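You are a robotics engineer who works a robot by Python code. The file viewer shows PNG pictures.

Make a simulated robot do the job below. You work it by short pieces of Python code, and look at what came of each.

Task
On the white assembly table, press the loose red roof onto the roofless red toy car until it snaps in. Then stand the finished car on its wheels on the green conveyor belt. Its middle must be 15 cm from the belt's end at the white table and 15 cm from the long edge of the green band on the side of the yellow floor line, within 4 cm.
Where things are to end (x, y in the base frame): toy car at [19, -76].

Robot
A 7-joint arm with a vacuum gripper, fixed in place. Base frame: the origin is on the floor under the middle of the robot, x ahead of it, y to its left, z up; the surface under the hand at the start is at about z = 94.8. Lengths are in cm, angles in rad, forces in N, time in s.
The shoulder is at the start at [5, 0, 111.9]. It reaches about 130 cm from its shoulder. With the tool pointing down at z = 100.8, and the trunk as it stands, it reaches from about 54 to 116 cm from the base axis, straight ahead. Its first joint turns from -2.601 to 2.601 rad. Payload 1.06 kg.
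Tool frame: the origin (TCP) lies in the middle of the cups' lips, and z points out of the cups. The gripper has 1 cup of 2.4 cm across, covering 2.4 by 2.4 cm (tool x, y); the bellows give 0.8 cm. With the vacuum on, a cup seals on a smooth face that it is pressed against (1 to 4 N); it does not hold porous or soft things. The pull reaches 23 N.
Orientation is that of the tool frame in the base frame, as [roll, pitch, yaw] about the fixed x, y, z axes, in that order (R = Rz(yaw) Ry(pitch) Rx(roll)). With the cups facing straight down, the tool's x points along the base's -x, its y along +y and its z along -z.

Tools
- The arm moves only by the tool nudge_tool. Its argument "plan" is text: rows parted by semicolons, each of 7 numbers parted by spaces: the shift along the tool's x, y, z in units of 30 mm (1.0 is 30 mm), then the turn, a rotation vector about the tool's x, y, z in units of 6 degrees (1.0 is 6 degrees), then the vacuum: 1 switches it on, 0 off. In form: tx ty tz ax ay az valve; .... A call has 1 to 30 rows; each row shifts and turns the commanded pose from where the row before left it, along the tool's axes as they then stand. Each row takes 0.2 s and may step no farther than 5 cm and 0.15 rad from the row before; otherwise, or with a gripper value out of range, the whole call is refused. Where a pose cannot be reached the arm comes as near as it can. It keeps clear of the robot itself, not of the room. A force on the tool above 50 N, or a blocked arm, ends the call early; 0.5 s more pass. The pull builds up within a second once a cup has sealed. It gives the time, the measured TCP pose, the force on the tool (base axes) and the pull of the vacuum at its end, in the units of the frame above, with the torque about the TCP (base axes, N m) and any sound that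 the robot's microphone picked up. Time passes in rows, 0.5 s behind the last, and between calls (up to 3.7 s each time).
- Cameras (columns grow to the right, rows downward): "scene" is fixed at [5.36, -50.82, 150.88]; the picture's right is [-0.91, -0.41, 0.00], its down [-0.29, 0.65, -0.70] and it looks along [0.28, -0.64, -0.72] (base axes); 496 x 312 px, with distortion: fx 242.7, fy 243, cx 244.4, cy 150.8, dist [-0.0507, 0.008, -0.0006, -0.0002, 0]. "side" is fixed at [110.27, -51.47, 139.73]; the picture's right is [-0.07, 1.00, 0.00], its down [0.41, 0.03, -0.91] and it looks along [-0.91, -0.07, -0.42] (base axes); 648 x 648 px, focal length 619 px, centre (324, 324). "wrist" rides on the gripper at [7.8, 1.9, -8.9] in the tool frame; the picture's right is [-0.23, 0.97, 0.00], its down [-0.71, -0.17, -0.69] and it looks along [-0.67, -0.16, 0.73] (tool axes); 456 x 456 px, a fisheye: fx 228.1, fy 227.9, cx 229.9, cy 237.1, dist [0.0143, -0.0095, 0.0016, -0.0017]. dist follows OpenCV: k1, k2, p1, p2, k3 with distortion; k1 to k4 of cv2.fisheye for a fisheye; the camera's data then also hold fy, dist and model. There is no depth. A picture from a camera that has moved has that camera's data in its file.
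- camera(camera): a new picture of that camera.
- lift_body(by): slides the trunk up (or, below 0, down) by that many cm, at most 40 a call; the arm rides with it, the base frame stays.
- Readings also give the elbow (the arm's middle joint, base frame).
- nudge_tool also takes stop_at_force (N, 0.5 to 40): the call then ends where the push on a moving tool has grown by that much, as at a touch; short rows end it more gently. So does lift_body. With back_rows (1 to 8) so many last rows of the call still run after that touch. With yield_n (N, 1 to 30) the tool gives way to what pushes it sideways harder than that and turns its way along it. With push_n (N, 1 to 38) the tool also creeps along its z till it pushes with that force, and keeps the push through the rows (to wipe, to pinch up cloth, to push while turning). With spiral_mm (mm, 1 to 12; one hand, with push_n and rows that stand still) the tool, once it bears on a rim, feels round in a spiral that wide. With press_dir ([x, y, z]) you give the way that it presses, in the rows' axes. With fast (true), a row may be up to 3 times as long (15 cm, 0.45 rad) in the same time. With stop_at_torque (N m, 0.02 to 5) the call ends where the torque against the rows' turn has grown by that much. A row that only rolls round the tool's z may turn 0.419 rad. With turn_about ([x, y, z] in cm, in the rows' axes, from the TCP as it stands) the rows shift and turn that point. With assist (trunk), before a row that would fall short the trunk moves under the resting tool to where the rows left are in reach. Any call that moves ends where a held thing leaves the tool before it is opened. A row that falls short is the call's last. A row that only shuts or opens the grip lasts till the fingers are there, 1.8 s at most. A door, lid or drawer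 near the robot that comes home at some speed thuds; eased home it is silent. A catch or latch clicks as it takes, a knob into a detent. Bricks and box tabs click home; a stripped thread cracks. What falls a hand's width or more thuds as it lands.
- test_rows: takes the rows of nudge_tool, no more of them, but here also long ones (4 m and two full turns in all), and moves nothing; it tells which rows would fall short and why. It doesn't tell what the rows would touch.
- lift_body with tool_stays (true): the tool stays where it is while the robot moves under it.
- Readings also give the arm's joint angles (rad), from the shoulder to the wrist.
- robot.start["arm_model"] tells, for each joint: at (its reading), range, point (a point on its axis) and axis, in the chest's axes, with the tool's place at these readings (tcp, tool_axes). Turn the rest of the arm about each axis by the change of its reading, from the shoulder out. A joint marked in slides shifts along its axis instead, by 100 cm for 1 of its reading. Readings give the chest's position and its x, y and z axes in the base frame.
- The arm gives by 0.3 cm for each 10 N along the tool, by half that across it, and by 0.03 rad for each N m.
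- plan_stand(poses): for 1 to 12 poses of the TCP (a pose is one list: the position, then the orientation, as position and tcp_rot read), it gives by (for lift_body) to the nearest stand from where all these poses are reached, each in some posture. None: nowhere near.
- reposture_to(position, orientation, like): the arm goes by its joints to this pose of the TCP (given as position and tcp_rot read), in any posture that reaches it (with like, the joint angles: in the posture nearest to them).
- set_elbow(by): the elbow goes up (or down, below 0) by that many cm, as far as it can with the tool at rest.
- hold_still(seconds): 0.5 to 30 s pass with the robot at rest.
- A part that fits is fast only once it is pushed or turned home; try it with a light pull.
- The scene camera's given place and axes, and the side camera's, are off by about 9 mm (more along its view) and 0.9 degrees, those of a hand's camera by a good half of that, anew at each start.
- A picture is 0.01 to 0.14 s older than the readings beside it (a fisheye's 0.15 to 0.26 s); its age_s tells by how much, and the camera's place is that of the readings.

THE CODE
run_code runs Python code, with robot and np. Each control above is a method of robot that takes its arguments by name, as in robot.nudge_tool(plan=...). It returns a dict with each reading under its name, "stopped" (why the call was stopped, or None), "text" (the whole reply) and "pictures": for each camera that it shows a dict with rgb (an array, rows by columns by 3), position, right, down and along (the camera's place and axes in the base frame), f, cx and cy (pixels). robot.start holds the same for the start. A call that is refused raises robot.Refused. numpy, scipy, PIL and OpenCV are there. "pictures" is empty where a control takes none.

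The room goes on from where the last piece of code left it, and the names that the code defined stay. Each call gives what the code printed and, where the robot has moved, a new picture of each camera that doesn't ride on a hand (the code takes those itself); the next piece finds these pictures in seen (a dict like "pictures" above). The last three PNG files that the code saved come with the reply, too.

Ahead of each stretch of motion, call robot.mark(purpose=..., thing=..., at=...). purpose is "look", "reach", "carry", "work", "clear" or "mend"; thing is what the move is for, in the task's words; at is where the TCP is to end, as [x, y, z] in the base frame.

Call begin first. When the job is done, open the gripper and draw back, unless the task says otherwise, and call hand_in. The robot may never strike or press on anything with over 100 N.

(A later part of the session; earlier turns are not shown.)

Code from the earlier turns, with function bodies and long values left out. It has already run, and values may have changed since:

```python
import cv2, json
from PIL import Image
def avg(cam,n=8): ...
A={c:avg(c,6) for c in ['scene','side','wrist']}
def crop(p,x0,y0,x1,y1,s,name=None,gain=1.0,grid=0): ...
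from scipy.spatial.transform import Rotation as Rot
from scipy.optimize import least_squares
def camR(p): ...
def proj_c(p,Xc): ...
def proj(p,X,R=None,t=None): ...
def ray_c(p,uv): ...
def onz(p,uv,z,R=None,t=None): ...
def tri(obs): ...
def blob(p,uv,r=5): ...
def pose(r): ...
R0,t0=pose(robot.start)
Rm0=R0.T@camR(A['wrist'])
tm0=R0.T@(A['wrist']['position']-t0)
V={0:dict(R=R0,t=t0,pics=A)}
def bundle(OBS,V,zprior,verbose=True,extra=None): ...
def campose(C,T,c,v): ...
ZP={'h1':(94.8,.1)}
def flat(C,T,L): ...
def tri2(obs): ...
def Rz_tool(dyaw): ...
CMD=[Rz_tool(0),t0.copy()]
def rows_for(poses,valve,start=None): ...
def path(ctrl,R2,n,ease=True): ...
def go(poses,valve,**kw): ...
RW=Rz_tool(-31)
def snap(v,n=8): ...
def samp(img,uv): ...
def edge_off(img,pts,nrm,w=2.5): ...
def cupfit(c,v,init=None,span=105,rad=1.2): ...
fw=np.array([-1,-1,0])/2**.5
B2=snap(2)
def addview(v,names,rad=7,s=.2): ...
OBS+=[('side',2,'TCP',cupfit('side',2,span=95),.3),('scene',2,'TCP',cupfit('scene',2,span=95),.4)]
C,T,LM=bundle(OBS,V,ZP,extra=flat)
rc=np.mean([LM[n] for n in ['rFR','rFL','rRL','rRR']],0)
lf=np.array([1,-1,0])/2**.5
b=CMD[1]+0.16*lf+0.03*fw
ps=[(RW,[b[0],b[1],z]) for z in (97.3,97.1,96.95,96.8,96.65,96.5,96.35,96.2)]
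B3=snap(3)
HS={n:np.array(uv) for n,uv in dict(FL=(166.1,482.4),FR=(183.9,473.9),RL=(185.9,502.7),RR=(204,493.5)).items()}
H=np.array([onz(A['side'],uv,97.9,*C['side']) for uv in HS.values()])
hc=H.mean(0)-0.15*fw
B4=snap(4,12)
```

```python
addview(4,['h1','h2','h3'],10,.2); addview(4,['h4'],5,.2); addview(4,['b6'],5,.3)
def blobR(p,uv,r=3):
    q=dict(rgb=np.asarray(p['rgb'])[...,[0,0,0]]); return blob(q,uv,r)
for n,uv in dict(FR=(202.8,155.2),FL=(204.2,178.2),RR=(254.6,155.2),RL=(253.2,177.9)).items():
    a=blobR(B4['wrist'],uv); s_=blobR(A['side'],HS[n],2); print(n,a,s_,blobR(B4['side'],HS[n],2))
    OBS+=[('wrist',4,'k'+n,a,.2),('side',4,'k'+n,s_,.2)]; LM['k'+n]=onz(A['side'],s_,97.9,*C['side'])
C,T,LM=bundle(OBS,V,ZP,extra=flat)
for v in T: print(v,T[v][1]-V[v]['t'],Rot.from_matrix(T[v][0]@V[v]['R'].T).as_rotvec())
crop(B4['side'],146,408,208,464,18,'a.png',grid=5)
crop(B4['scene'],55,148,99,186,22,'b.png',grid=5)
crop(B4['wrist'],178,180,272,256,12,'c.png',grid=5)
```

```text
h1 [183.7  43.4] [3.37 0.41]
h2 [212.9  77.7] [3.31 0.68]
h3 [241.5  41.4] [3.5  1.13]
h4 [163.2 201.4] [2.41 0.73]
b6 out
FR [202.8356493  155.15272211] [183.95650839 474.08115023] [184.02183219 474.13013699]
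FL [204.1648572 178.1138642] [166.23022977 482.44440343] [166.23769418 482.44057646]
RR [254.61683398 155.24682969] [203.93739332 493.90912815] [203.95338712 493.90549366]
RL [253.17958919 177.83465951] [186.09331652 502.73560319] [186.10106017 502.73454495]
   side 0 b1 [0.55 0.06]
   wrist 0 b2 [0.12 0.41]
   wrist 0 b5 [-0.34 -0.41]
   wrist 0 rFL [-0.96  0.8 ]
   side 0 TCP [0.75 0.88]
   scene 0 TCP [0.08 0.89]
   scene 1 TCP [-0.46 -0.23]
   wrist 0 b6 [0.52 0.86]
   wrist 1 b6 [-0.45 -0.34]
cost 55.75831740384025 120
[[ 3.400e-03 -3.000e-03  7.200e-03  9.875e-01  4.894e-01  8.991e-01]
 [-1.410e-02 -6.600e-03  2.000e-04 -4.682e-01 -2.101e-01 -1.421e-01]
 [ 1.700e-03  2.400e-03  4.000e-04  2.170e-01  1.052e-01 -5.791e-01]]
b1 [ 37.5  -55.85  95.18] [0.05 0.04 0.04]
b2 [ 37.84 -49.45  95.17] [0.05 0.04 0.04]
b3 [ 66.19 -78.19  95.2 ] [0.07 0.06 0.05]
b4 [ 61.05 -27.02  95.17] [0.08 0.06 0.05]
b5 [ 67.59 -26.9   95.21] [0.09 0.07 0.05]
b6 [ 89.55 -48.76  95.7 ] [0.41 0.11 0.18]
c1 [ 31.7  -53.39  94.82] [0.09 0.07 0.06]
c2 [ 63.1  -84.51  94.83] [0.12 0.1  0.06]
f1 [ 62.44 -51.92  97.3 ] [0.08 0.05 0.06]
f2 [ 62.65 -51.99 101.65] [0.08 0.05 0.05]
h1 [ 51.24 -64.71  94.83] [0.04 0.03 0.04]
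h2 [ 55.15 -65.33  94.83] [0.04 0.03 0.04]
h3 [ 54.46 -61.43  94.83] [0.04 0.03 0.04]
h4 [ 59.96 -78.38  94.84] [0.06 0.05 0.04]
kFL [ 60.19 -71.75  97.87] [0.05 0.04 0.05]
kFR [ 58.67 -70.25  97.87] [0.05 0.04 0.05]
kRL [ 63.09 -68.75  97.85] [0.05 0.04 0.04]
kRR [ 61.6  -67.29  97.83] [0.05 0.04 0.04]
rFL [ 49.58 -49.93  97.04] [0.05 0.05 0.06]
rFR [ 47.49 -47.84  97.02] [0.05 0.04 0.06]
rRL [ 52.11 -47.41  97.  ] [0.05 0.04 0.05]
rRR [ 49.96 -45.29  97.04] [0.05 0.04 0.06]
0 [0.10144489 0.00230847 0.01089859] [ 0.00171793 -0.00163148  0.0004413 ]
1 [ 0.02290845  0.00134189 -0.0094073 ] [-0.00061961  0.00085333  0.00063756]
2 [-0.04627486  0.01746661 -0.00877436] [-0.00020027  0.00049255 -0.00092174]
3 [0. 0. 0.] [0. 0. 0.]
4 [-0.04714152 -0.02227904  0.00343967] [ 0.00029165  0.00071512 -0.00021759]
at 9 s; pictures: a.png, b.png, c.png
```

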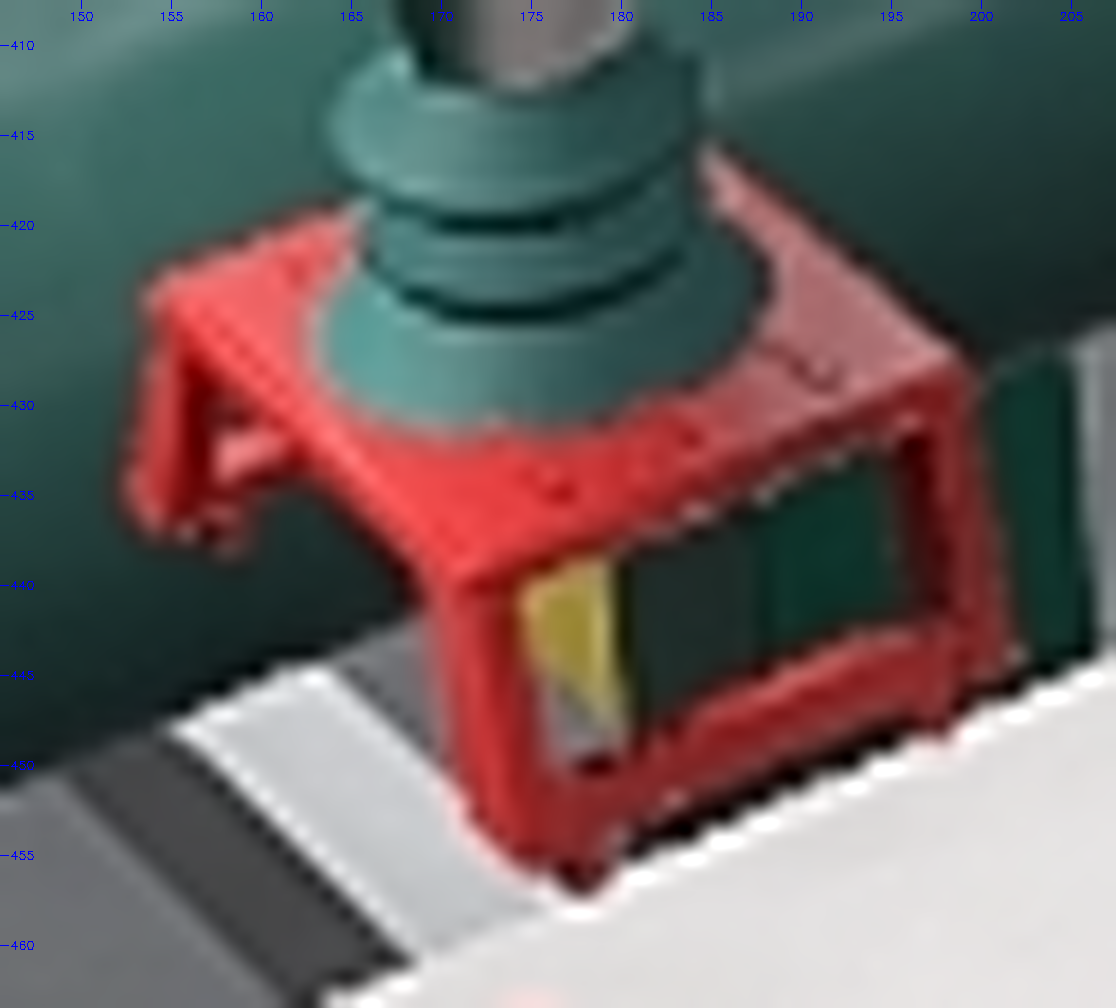

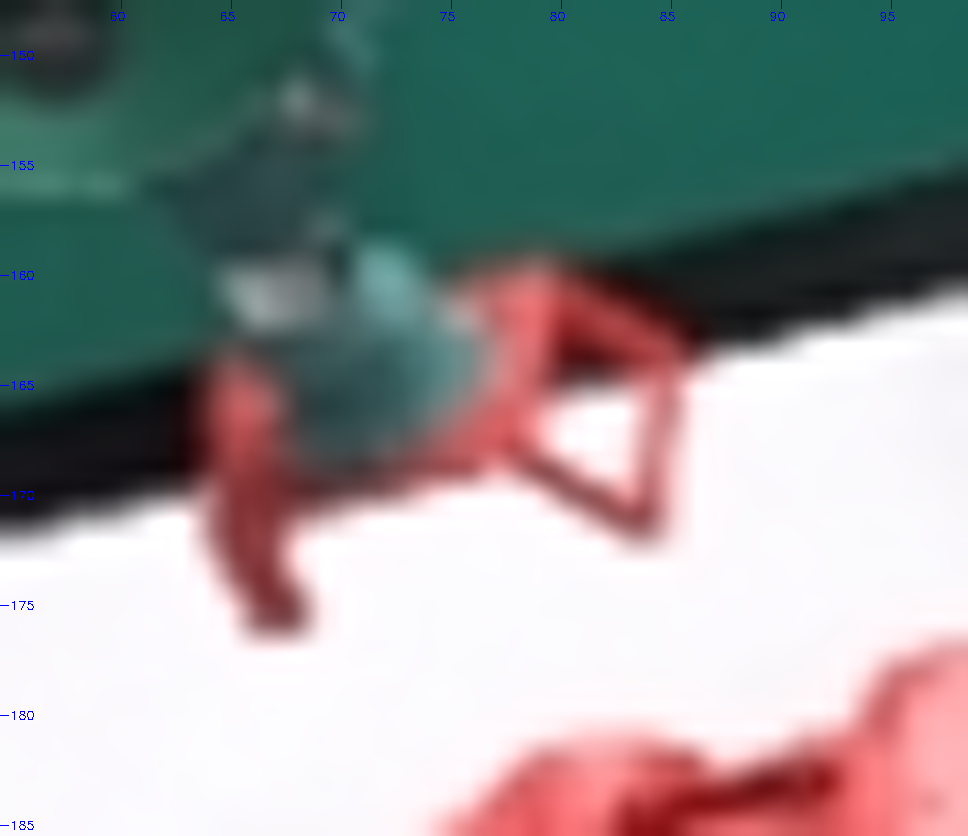

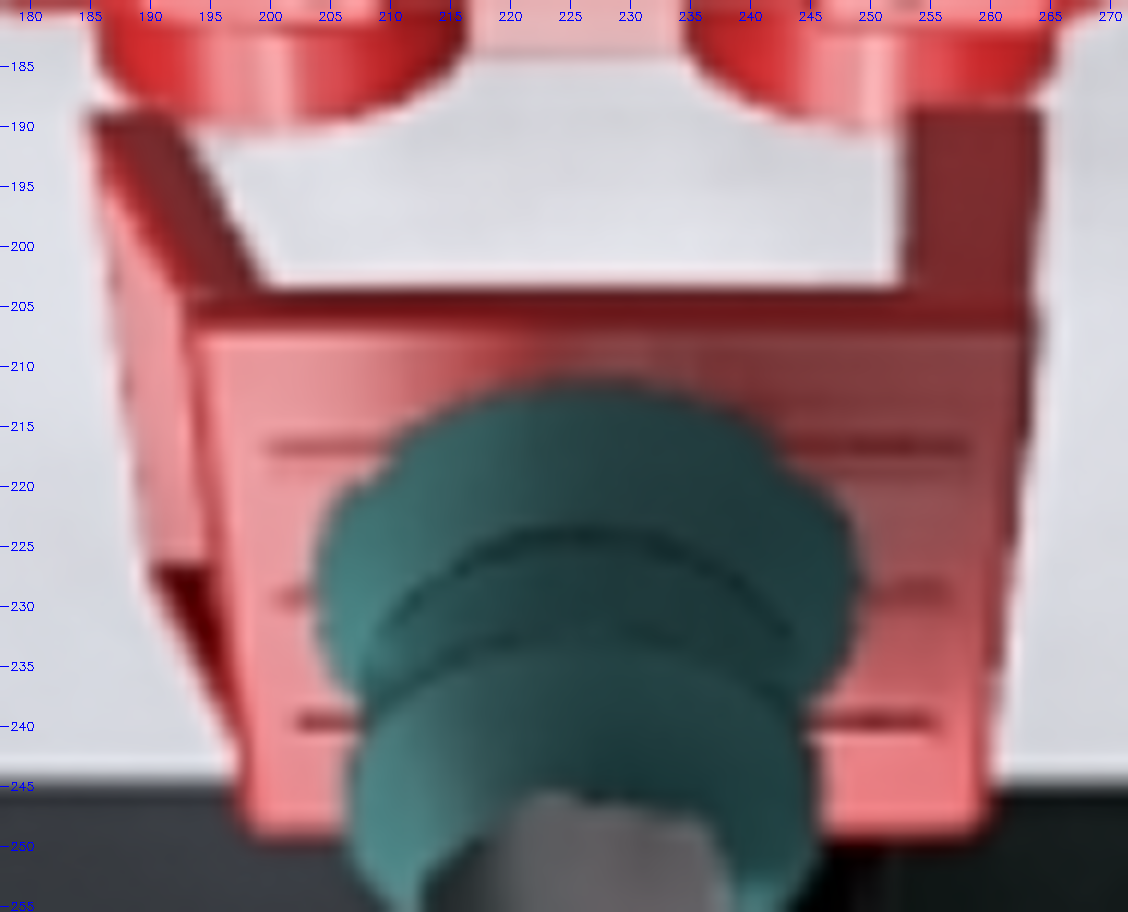

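```python
OBS.append(('wrist',4,'h3',blob(B4['wrist'],(245,42.5),10),.2))
OBS=[o for o in OBS if o[2] not in('b6',)]
ROB=[(c,v,'t'+n[1:],uv,s) for c,v,n,uv,s in OBS if n in('rFR','rFL','rRL','rRR')]
OBS=[o for o in OBS if o[2] not in('rFR','rFL','rRL','rRR')]
def radd(c,v,s,**k):
    for n,uv in k.items(): ROB.append((c,v,n,np.array(uv,float),s))
radd('wrist',4,.4,tFR=(192.9,207),tRR=(264.2,206.8),tRL=(259.8,249.5),tFL=(197.6,249.5),b0R=(184.5,188.8),b1R=(192.2,188.6),b2R=(252.8,188.3),b3R=(264.6,188.4))
radd('side',4,.5,tFL=(153.5,423.5),tRL=(171.2,439.8),tRR=(199,427.6),b0L=(152.2,435),b1L=(154.2,437.3),b2L=(171.3,452.3),b3L=(174.7,456),b3R=(201.9,444.3),pRL=(177.8,456.3),pRR=(197.7,447.8),pFL=(158.2,437))
radd('scene',4,.6,b0R=(84.6,172.2),b0L=(86,163.7),b3R=(65.6,176.6),b2R=(68.7,176.2),tFL=(79.3,159))
radd('side',0,.5,b2L=(391.6,465.3),b3L=(395.3,467.7),b3R=(412.7,458),pRL=(397,468.3),pRR=(409.2,460.8))
radd('wrist',2,.4,b0R=(187.6,186.2),b1R=(195,186.1),b2R=(251,185.9),b3R=(262.7,185.9))
radd('wrist',1,.5,b0R=(201.8,155.7),b1R=(207,155.7),b2R=(250.5,155.6),b3R=(259.6,155.6))
def roofpt(m,n):
    a,w,h,x0,x1,x2,x3,xp,hp=m; sy=1 if n[2]=='L' else -1
    if n[0]=='t': return np.array([a if n[1]=='F' else -a,sy*w,0])
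    if n[0]=='b': return np.array([[x0,x1,x2,x3][int(n[1])],sy*w,-h])
    return np.array([xp+(4.17 if n[1]=='F' else 0),sy*1.06,-hp])
Rroof0=Rot.from_euler('z',225,degrees=True).as_matrix()
def bundle2(verbose=True):
    names=sorted({o[2] for o in OBS if o[2]!='TCP'}); vs=sorted(V); o=18+6*len(vs); o2=o+3*len(names)
    def unpack(x):
        C={}
        for i,c in enumerate(['side','scene']): C[c]=(Rot.from_rotvec(x[6*i:6*i+3]).as_matrix()@camR(A[c]),A[c]['position']+x[6*i+3:6*i+6])
        C['mount']=(Rot.from_rotvec(x[12:15]).as_matrix()@Rm0,tm0+x[15:18])
        T={v:(Rot.from_rotvec(x[18+6*i:21+6*i]).as_matrix()@V[v]['R'],V[v]['t']+x[21+6*i:24+6*i]) for i,v in enumerate(vs)}
        L={n:x[o+3*i:o+3*i+3] for i,n in enumerate(names)}
        y=x[o2:]; M=dict(m=y[:9],table=(Rot.from_euler('z',y[9]).as_matrix()@Rroof0,y[10:13]),hand=(RW.T@Rot.from_rotvec(y[13:16]).as_matrix()@Rroof0,y[16:19]))
        return C,T,L,M
    def res(x,show=False):
        C,T,L,M=unpack(x); r=[]; CP={}
        for k,(c,v,n,uv,s) in enumerate(OBS+ROB):
            if (c,v) not in CP: CP[c,v]=campose(C,T,c,v)
            if k<len(OBS): X=T[v][1] if n=='TCP' else L[n]
            elif v<=2: X=M['table'][0]@roofpt(M['m'],n)+M['table'][1]
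            else: X=T[v][0]@(M['hand'][0]@roofpt(M['m'],n)+M['hand'][1])+T[v][1]
            e=proj(A[c],X,*CP[c,v])[0]-uv; r.append(e/s)
            if show and np.abs(e/s).max()>1.5: print('  ',c,v,n,np.round(e,2))
        r+=[x[0:3]/.012,x[3:6]/.7,x[6:9]/.012,x[9:12]/.7,x[12:15]/.007,x[15:18]/.4]
        for i in range(len(vs)): r+=[x[18+6*i:21+6*i]/.0015,x[21+6*i:24+6*i]/.05]
        r+=[flat(C,T,L),[(L['h1'][2]-94.8)/.1,(M['table'][1][2]-M['m'][8]-L['h1'][2])/.03],x[o2+13:o2+15]/.01,[(L['k'+n][2]-L['kFL'][2])/.02 for n in('FR','RL','RR')]]
        return np.concatenate(r)
    x0=np.r_[np.zeros(o),np.concatenate([LM[n] for n in names]),1.77,1.49,1.9,2.45,2,-1.4,-2,-1.8,2.2,0,49.78,-47.6,97,np.zeros(6)]
    s=least_squares(res,x0,x_scale='jac'); s=least_squares(res,s.x,x_scale='jac',loss='soft_l1',f_scale=2)
    res(s.x,verbose); print('cost',s.cost,len(s.fun)-len(x0)); print(np.round(s.x[:18].reshape(3,6),4)); print(np.round(s.x[o2:],3))
    return unpack(s.x)
def report(v):
    K=['FL','FR','RL','RR']
    Pn=np.array([T[v][0]@(M['hand'][0]@roofpt(M['m'],'p'+n)+M['hand'][1])+T[v][1] for n in K]); Hh=np.array([LM['k'+n] for n in K])
    print('holes',np.round(Hh,2).tolist()); print('hole-pin',np.round(Hh-Pn,3)); d=(Hh-Pn).mean(0)
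    a=Pn-Pn.mean(0); b=Hh-Hh.mean(0); ang=np.degrees(np.arctan2((a[:,0]*b[:,1]-a[:,1]*b[:,0]).sum(),(a[:,:2]*b[:,:2]).sum()))
    print('shift',d,'fw',d@fw,'lf',d@lf,'yaw',ang,'true tcp',T[v][1],'read',V[v]['t'],'cmd',V[v]['cmd'][1]); return d,ang
C,T,LM,M=bundle2(); d,ang=report(4)
```

```text
side 0 b1 [ 0.69 -0.08]
   side 0 TCP [-0.13  1.22]
   scene 0 TCP [-0.18  0.74]
   scene 1 TCP [-0.45 -0.3 ]
   wrist 2 h2 [-0.4  -0.21]
   wrist 0 tFR [-0.14 -1.03]
   wrist 0 tFL [-1.37  1.01]
   wrist 4 tRL [-1.04 -0.32]
   wrist 4 tFL [ 0.68 -0.4 ]
   wrist 4 b3R [-0.31  0.66]
   side 4 tFL [ 0.78 -0.38]
   side 4 tRR [0.8  0.14]
   side 0 b3L [0.17 0.85]
cost 83.56541026266345 194
[[ 0.0013 -0.0036  0.0072  0.7742  0.5986  0.8442]
 [-0.0137 -0.0046 -0.001  -0.3404 -0.161  -0.0945]
 [-0.      0.0061  0.0015  0.2031  0.1005 -0.6611]]
[ 1.8030e+00  1.5270e+00  1.8150e+00  2.5210e+00  2.0740e+00 -1.3530e+00
 -2.0460e+00 -1.8300e+00  2.1690e+00  9.0000e-03  4.9781e+01 -4.7616e+01
  9.7043e+01 -6.0000e-03 -2.0000e-03  2.0000e-03 -4.0000e-03  8.1000e-02
 -2.2400e-01]
holes [[60.11, -71.71, 97.91], [58.6, -70.22, 97.91], [63.01, -68.72, 97.91], [61.53, -67.26, 97.9]]
hole-pin [[ 0.083  0.215 -5.713]
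 [ 0.087  0.217 -5.698]
 [ 0.056  0.24  -5.688]
 [ 0.084  0.21  -5.686]]
shift [ 0.07733674  0.22035661 -5.69625154] fw -0.2105009914627636 lf -0.10113031820074146 yaw 0.1756668048970596 true tcp [ 60.87329176 -69.56474099 105.54872539] read [ 60.93 -69.49 105.58] cmd [ 60.8373597  -69.53688351 105.5       ]
at 9 s; pictures: none, as the robot has not moved
```

```python
RW2=Rz_tool(-31+0.15)
tg=CMD[1]+d+np.array([0,0,0.33])
robot.mark(purpose='carry',thing='loose red roof',at=[float(a) for a in tg])
r=go(path([[tg[0],tg[1],103.5],tg],RW2,7),1)
B5=snap(5,12)
crop(B5['wrist'],150,140,310,260,7,'b.png',grid=10)
crop(B5['side'],145,450,225,530,14,'c.png',grid=5)
addview(5,['h1','h2','h3'],12,.2); addview(5,['h4'],5,.2)
```

```text
t: 10.2
position: [61.05, -69.29, 100.13]
tcp_rot: [-3.137, 0.004, 2.604]
ft_force: [0.3, -0.1, 0.0]
wrist_torque: [0.02, 0.01, -0.01]
pull: 23.1
joint angles: [0.89, 1.656, 0.209, 0.204, -0.002, -1.651, -0.354]
elbow: [54.6, -61.52, 118.71]
joints allow a turn about the tool's z of: [3.316, -2.618]
trunk travel left (down, up): [-61.4, 9.6]
chest position: [-0.08, -0.04, 111.82]
chest axes: [[1.0, 0.0, 0.0], [0.0, 1.0, 0.0], [0.0, 0.0, 1.0]]
5 [ 61.05 -69.29 100.13] [ 60.91469644 -69.31652689 100.13374846]
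h1 [165.9  38.2] [-1.22 -3.24]
h2 [205.8  83.6] [-1.1  -3.63]
h3 [244.6  34.1] [-1.28 -3.34]
h4 [149.7 235.3] [-0.93 -1.84]
at 10 s; pictures: scene, side, b.png, c.png
```

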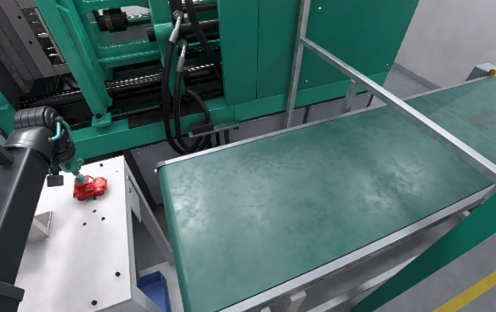

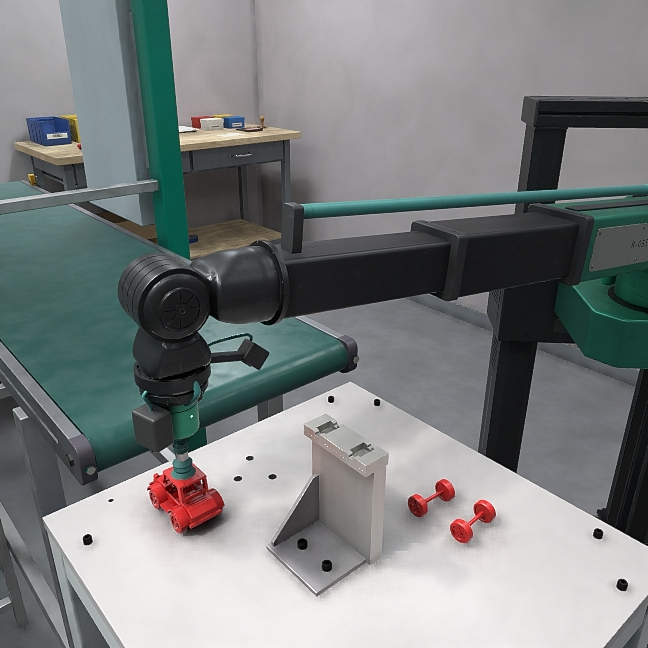

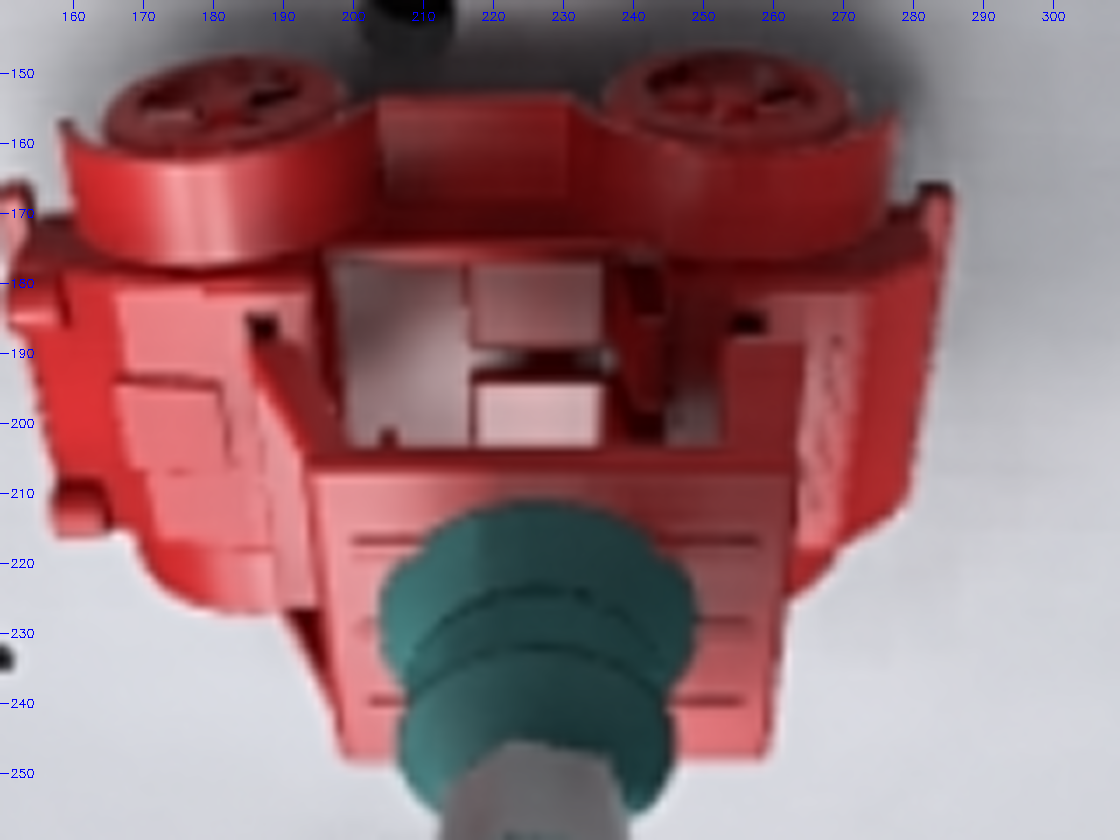

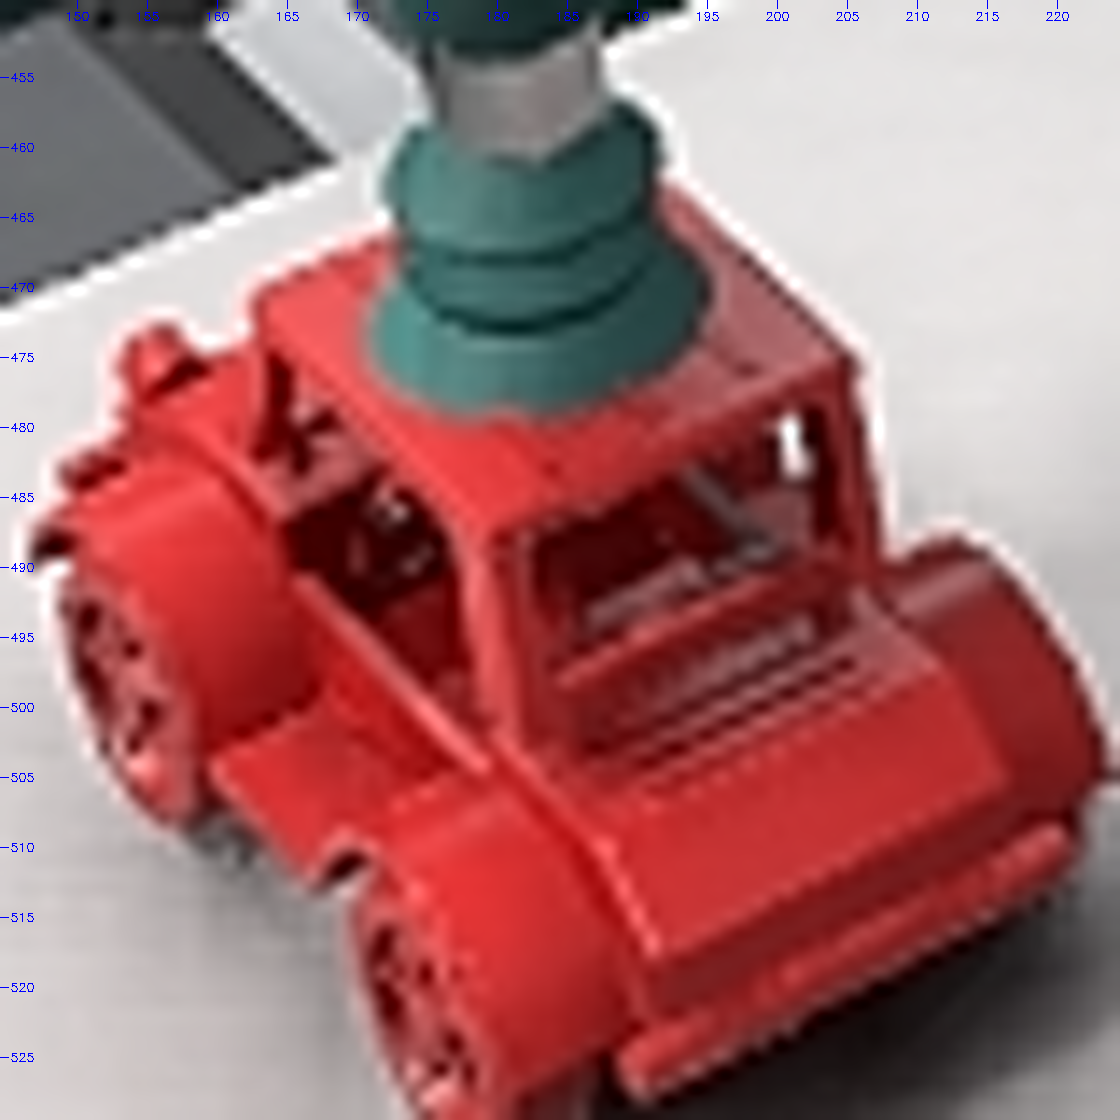

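```python
OBS=[o for o in OBS if o[1]!=5]
for n,uv,rr in [('h1',(164.7,35),12),('h2',(204.7,80),12),('h3',(243.3,30.8),12),('h4',(148.8,233.5),5)]: OBS.append(('wrist',5,n,blob(B5['wrist'],uv,rr),.2))
a=blobR(B5['wrist'],(187,186),3); b_=blobR(B5['wrist'],(256.3,185.6),3); print(a,b_)
OBS+=[('wrist',5,'kFR',np.array([186.9,186.0]),.3),('wrist',5,'kRR',np.array([256.3,185.7]),.3)]
radd('side',5,.5,tFL=(162.2,471),tRL=(179.8,488),tRR=(205.6,475.2),b3R=(207.8,490.7))
C,T,LM,M=bundle2(); d,ang=report(5)
for v in T: print(v,np.round(T[v][1]-V[v]['t'],3),np.round(Rot.from_matrix(T[v][0]@V[v]['R'].T).as_rotvec(),4), np.round(T[v][1]-V[v].get('cmd',(0,t0))[1],3))
def overlay(c,v,box,s,name,gain=1.0):
    im=crop(V[v]['pics'][c],*box,s,gain=gain); R,t=campose(C,T,c,v)
    def px(X): return tuple(int(round(a)) for a in (proj(A[c],X,R,t)[0]-box[:2]+.5)*s)
    W=lambda n:T[v][0]@(M['hand'][0]@roofpt(M['m'],n)+M['hand'][1])+T[v][1]
    for e in [('tFL','tFR'),('tFR','tRR'),('tRR','tRL'),('tRL','tFL'),('tFL','b0L'),('tFR','b0R'),('tRL','b3L'),('tRR','b3R'),('b3L','b3R'),('b0L','b1L'),('b2L','b3L'),('b0R','b1R'),('b2R','b3R')]: cv2.line(im,px(W(e[0])),px(W(e[1])),(255,255,0),1)
    for n in ['FL','FR','RL','RR']:
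        cv2.circle(im,px(W('p'+n)),5,(0,255,0),1); cv2.circle(im,px(LM['k'+n]),5,(0,255,255),1)
    Image.fromarray(im).save(name)
overlay('side',5,(155,460,215,512),18,'a.png',1.2); overlay('wrist',5,(170,170,280,255),10,'b.png',1.2); overlay('side',4,(146,408,208,464),16,'c.png')
```

```text
[187.44370135 187.12850966] [255.6390969  185.67446361]
   side 0 b1 [ 0.61 -0.09]
   side 0 TCP [-0.18  0.99]
   wrist 1 TCP [ 0.45 -0.85]
   scene 0 TCP [-0.2   0.69]
   scene 1 TCP [-0.45 -0.29]
   wrist 2 h2 [-0.39 -0.2 ]
   wrist 5 kRR [-0.17  0.61]
   wrist 0 tFR [-0.15 -0.98]
   wrist 0 tFL [-1.35  1.02]
   wrist 4 tRL [-0.8  -0.57]
   wrist 4 tFL [ 0.91 -0.53]
   side 4 tFL [ 0.89 -0.27]
   side 4 tRL [ 0.79 -0.22]
   side 4 tRR [0.9  0.24]
   side 4 b0L [0.76 0.13]
   side 4 b1L [ 0.81 -0.2 ]
   side 0 b3L [0.2  0.86]
   side 5 tFL [-1.49 -1.27]
   side 5 tRL [-1.76 -0.48]
cost 106.97501174324205 214
[[ 2.200e-03 -3.800e-03  5.200e-03  5.795e-01  4.384e-01  7.575e-01]
 [-1.320e-02 -4.000e-03 -2.100e-03 -2.392e-01 -1.304e-01 -1.766e-01]
 [ 1.000e-04  7.000e-03  3.000e-03  1.566e-01  1.110e-01 -6.359e-01]]
[ 1.7990e+00  1.5190e+00  1.8080e+00  2.5190e+00  2.0740e+00 -1.3440e+00
 -2.0390e+00 -1.8120e+00  2.1650e+00  7.0000e-03  4.9759e+01 -4.7615e+01
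  9.7056e+01 -7.0000e-03 -1.0000e-03  3.0000e-03 -1.9000e-02  9.4000e-02
 -2.0400e-01]
holes [[60.01, -71.67, 97.91], [58.51, -70.17, 97.91], [62.92, -68.69, 97.91], [61.44, -67.22, 97.89]]
hole-pin [[-0.317  0.07  -0.307]
 [-0.313  0.079 -0.284]
 [-0.343  0.081 -0.271]
 [-0.315  0.062 -0.263]]
shift [-0.32196261  0.07312145 -0.28147147] fw 0.17595727386327137 lf -0.2793666171346717 yaw 0.049500182578063046 true tcp [ 61.16742874 -69.35817664 100.14268702] read [ 61.05 -69.29 100.13] cmd [ 60.91469644 -69.31652689 100.13374846]
0 [ 0.18   0.06  -0.029] [ 0.0012 -0.0006  0.001 ] [ 0.18   0.06  -0.029]
1 [-0.008  0.002  0.011] [-0.0015 -0.0003  0.0004] [-0.038  0.012 -0.019]
2 [-0.103  0.041  0.022] [-0.0013 -0.0005 -0.0011] [-0.13   0.199 -0.008]
3 [0. 0. 0.] [0. 0. 0.] [ 0.133 -0.162 -0.58 ]
4 [-0.161 -0.04  -0.038] [ 0.0041  0.0017 -0.0002] [-0.068  0.007  0.042]
5 [ 0.117 -0.068  0.013] [-0.0005  0.0006 -0.0002] [ 0.253 -0.042  0.009]
at 10 s; pictures: a.png, b.png, c.png
```

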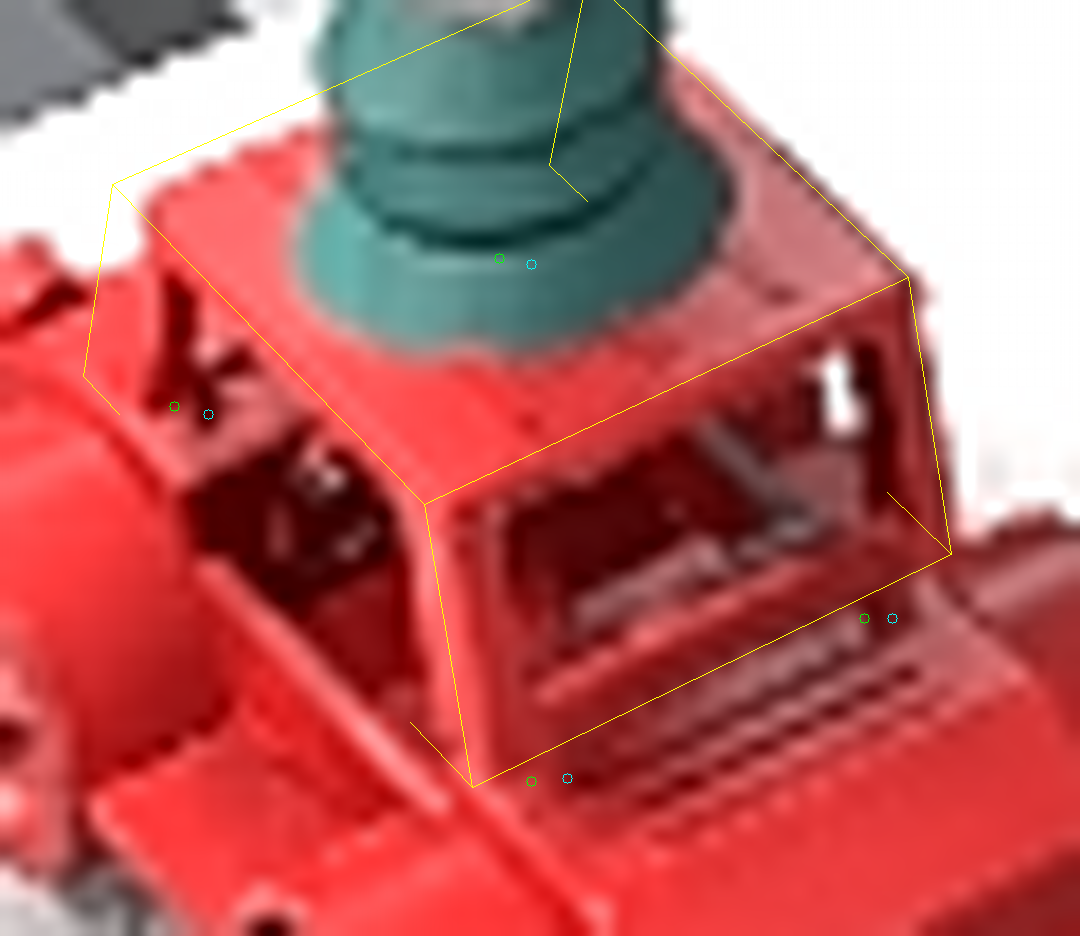

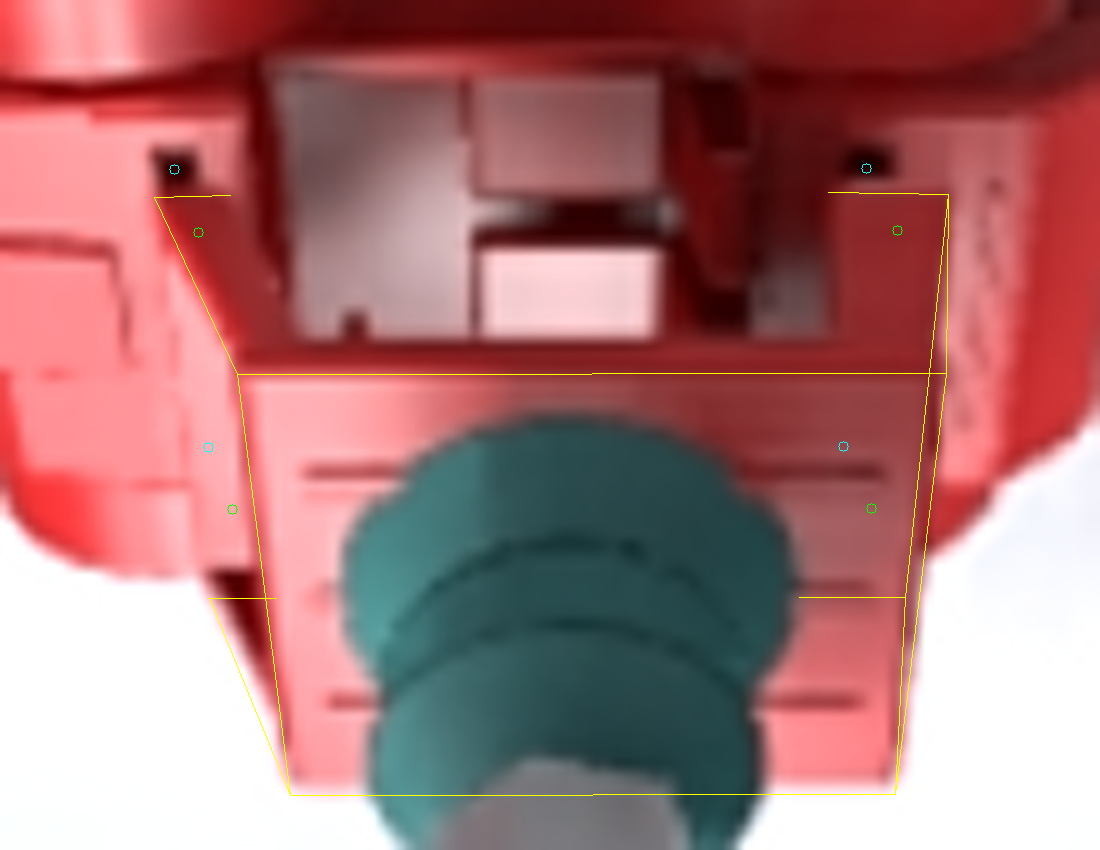

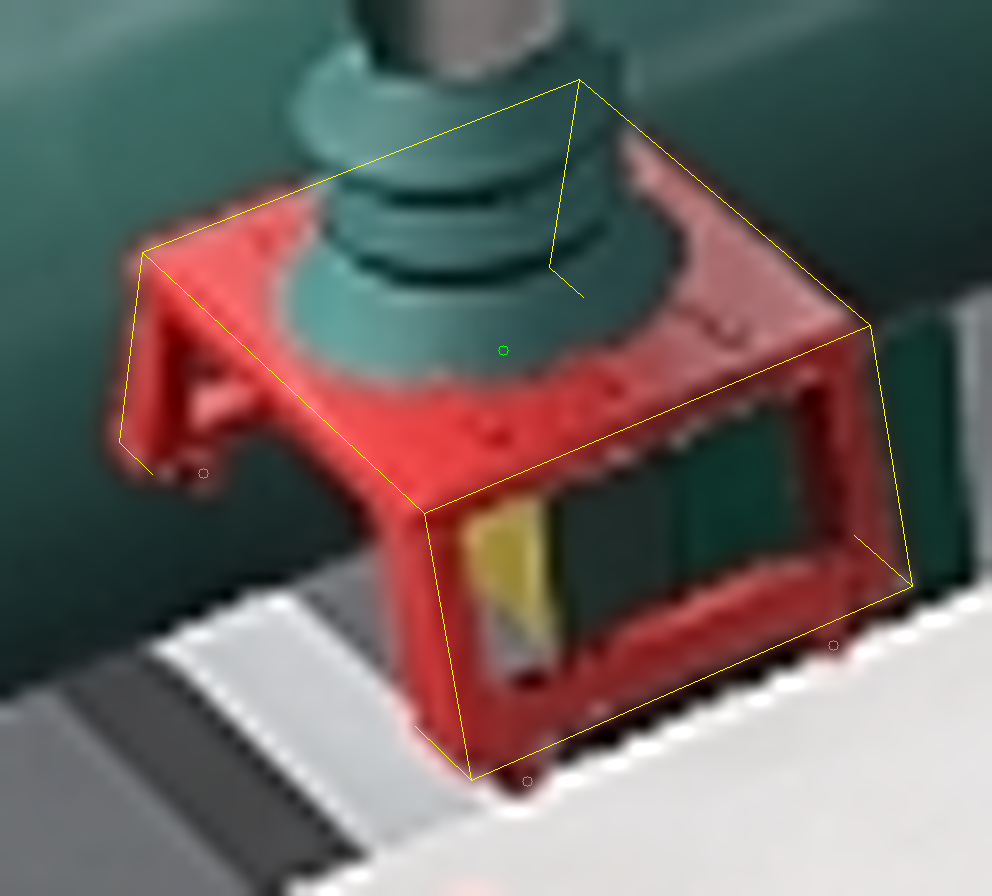

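```python
print(robot.camera(camera='wrist')['text'])
B6=snap(6,12)
print({c:B6[c]['age_s'] for c in B6},{c:B5[c]['age_s'] for c in B6}, B5['wrist']['position'],B6['wrist']['position'])
for n,uv,rr in [('h1',(164.7,35),12),('h2',(204.7,80),12),('h3',(243.3,30.8),12),('h4',(148.8,233.5),5)]: print(n,blob(B5['wrist'],uv,rr),blob(B6['wrist'],uv,rr))
print(np.abs(B6['side']['rgb']-B5['side']['rgb'])[440:510,150:220].mean())
crop(B6['wrist'],150,140,310,260,7,'b.png',grid=10)
crop(B6['side'],155,460,215,512,18,'c.png',grid=5)
```

```text
taken
6 [ 61.05 -69.29 100.13] [ 60.91469644 -69.31652689 100.13374846]
{'scene': 0.021, 'side': 0.047, 'wrist': 0.189} {'scene': 0.021, 'side': 0.047, 'wrist': 0.189} [ 55.34 -63.63 109.15] [ 55.34 -63.63 109.15]
h1 [164.63620216  34.92928652] [164.63652204  34.92958753]
h2 [204.66010706  79.96948438] [204.66169363  79.96924695]
h3 [243.31054709  30.78440312] [243.31084083  30.78274236]
h4 [148.80094913 233.41159057] [148.80134193 233.41219586]
0.4789342403628118
at 10 s; pictures: b.png, c.png
```

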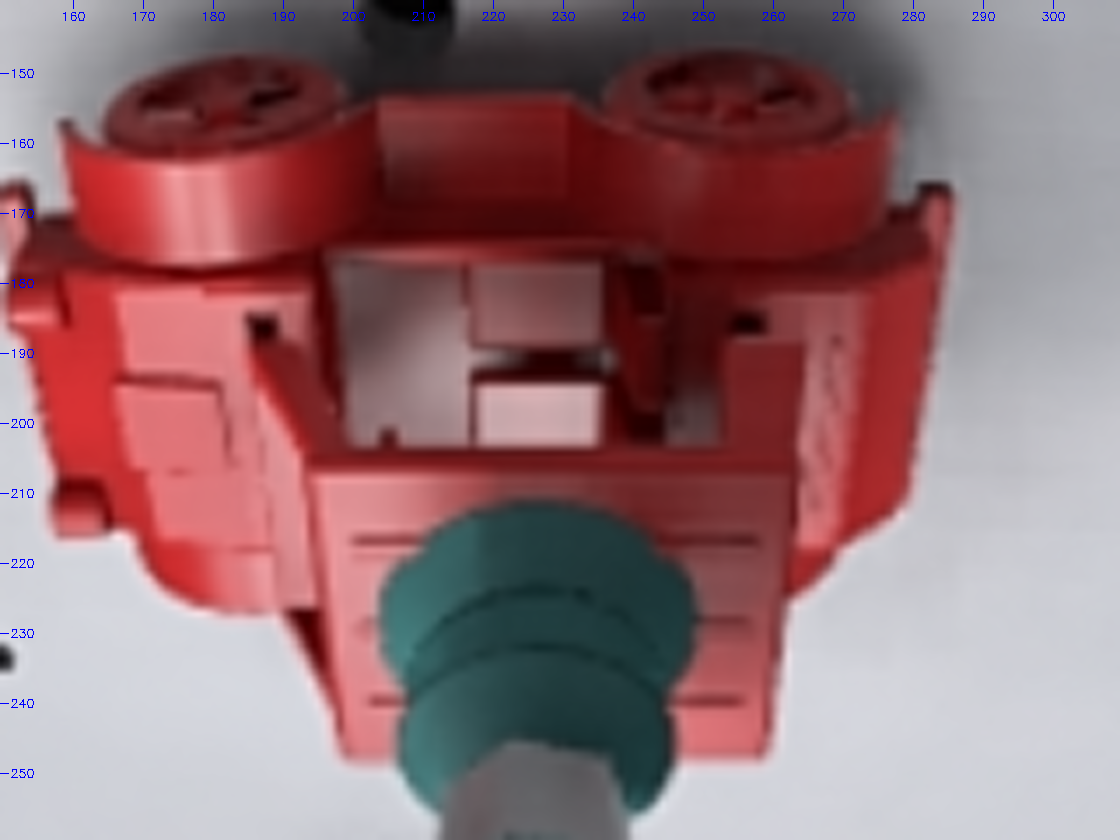

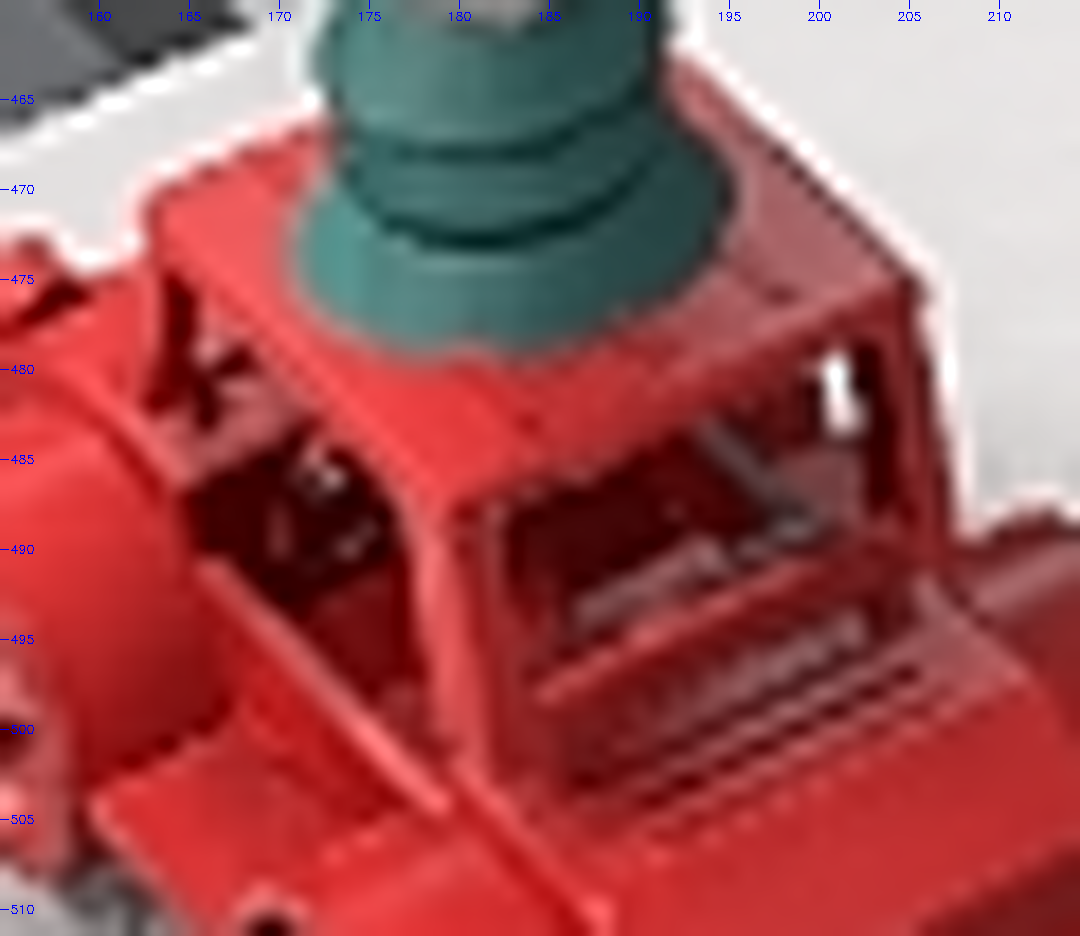

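```python
r=robot.hold_still(seconds=0.5); print(r['text'])
B6=snap(6,12)
for n,uv,rr in [('h1',(164.7,35),12),('h2',(204.7,80),12),('h3',(243.3,30.8),12),('h4',(148.8,233.5),5)]: print(n,blob(B5['wrist'],uv,rr),blob(B6['wrist'],uv,rr))
print(np.abs(B6['side']['rgb']-B5['side']['rgb'])[440:510,150:220].mean())
crop(B6['wrist'],170,170,280,255,10,'b.png',grid=5)
crop(B6['side'],155,460,215,512,18,'c.png',grid=5)
```

```text
t: 10.7
position: [61.04, -69.28, 100.17]
tcp_rot: [-3.137, 0.004, 2.604]
ft_force: [-0.1, -0.4, -0.4]
mean force: [0.15, -0.17, -0.26]
wrist_torque: [0.0, -0.03, -0.02]
pull: 22.7
joint angles: [0.89, 1.656, 0.209, 0.204, -0.002, -1.653, -0.354]
elbow: [54.6, -61.52, 118.71]
trunk travel left (down, up): [-61.4, 9.6]
chest position: [-0.09, -0.04, 111.82]
chest axes: [[1.0, 0.0, 0.0001], [0.0, 1.0, 0.0], [-0.0001, 0.0, 1.0]]
6 [ 61.04 -69.28 100.17] [ 60.91469644 -69.31652689 100.13374846]
h1 [164.63620216  34.92928652] [163.66573676  34.65512013]
h2 [204.66010706  79.96948438] [204.28940632  80.278065  ]
h3 [243.31054709  30.78440312] [243.51072363  30.26144427]
h4 [148.80094913 233.41159057] [148.09425058 235.03255802]
4.3526757369614515
at 11 s; pictures: scene, side, b.png, c.png
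```

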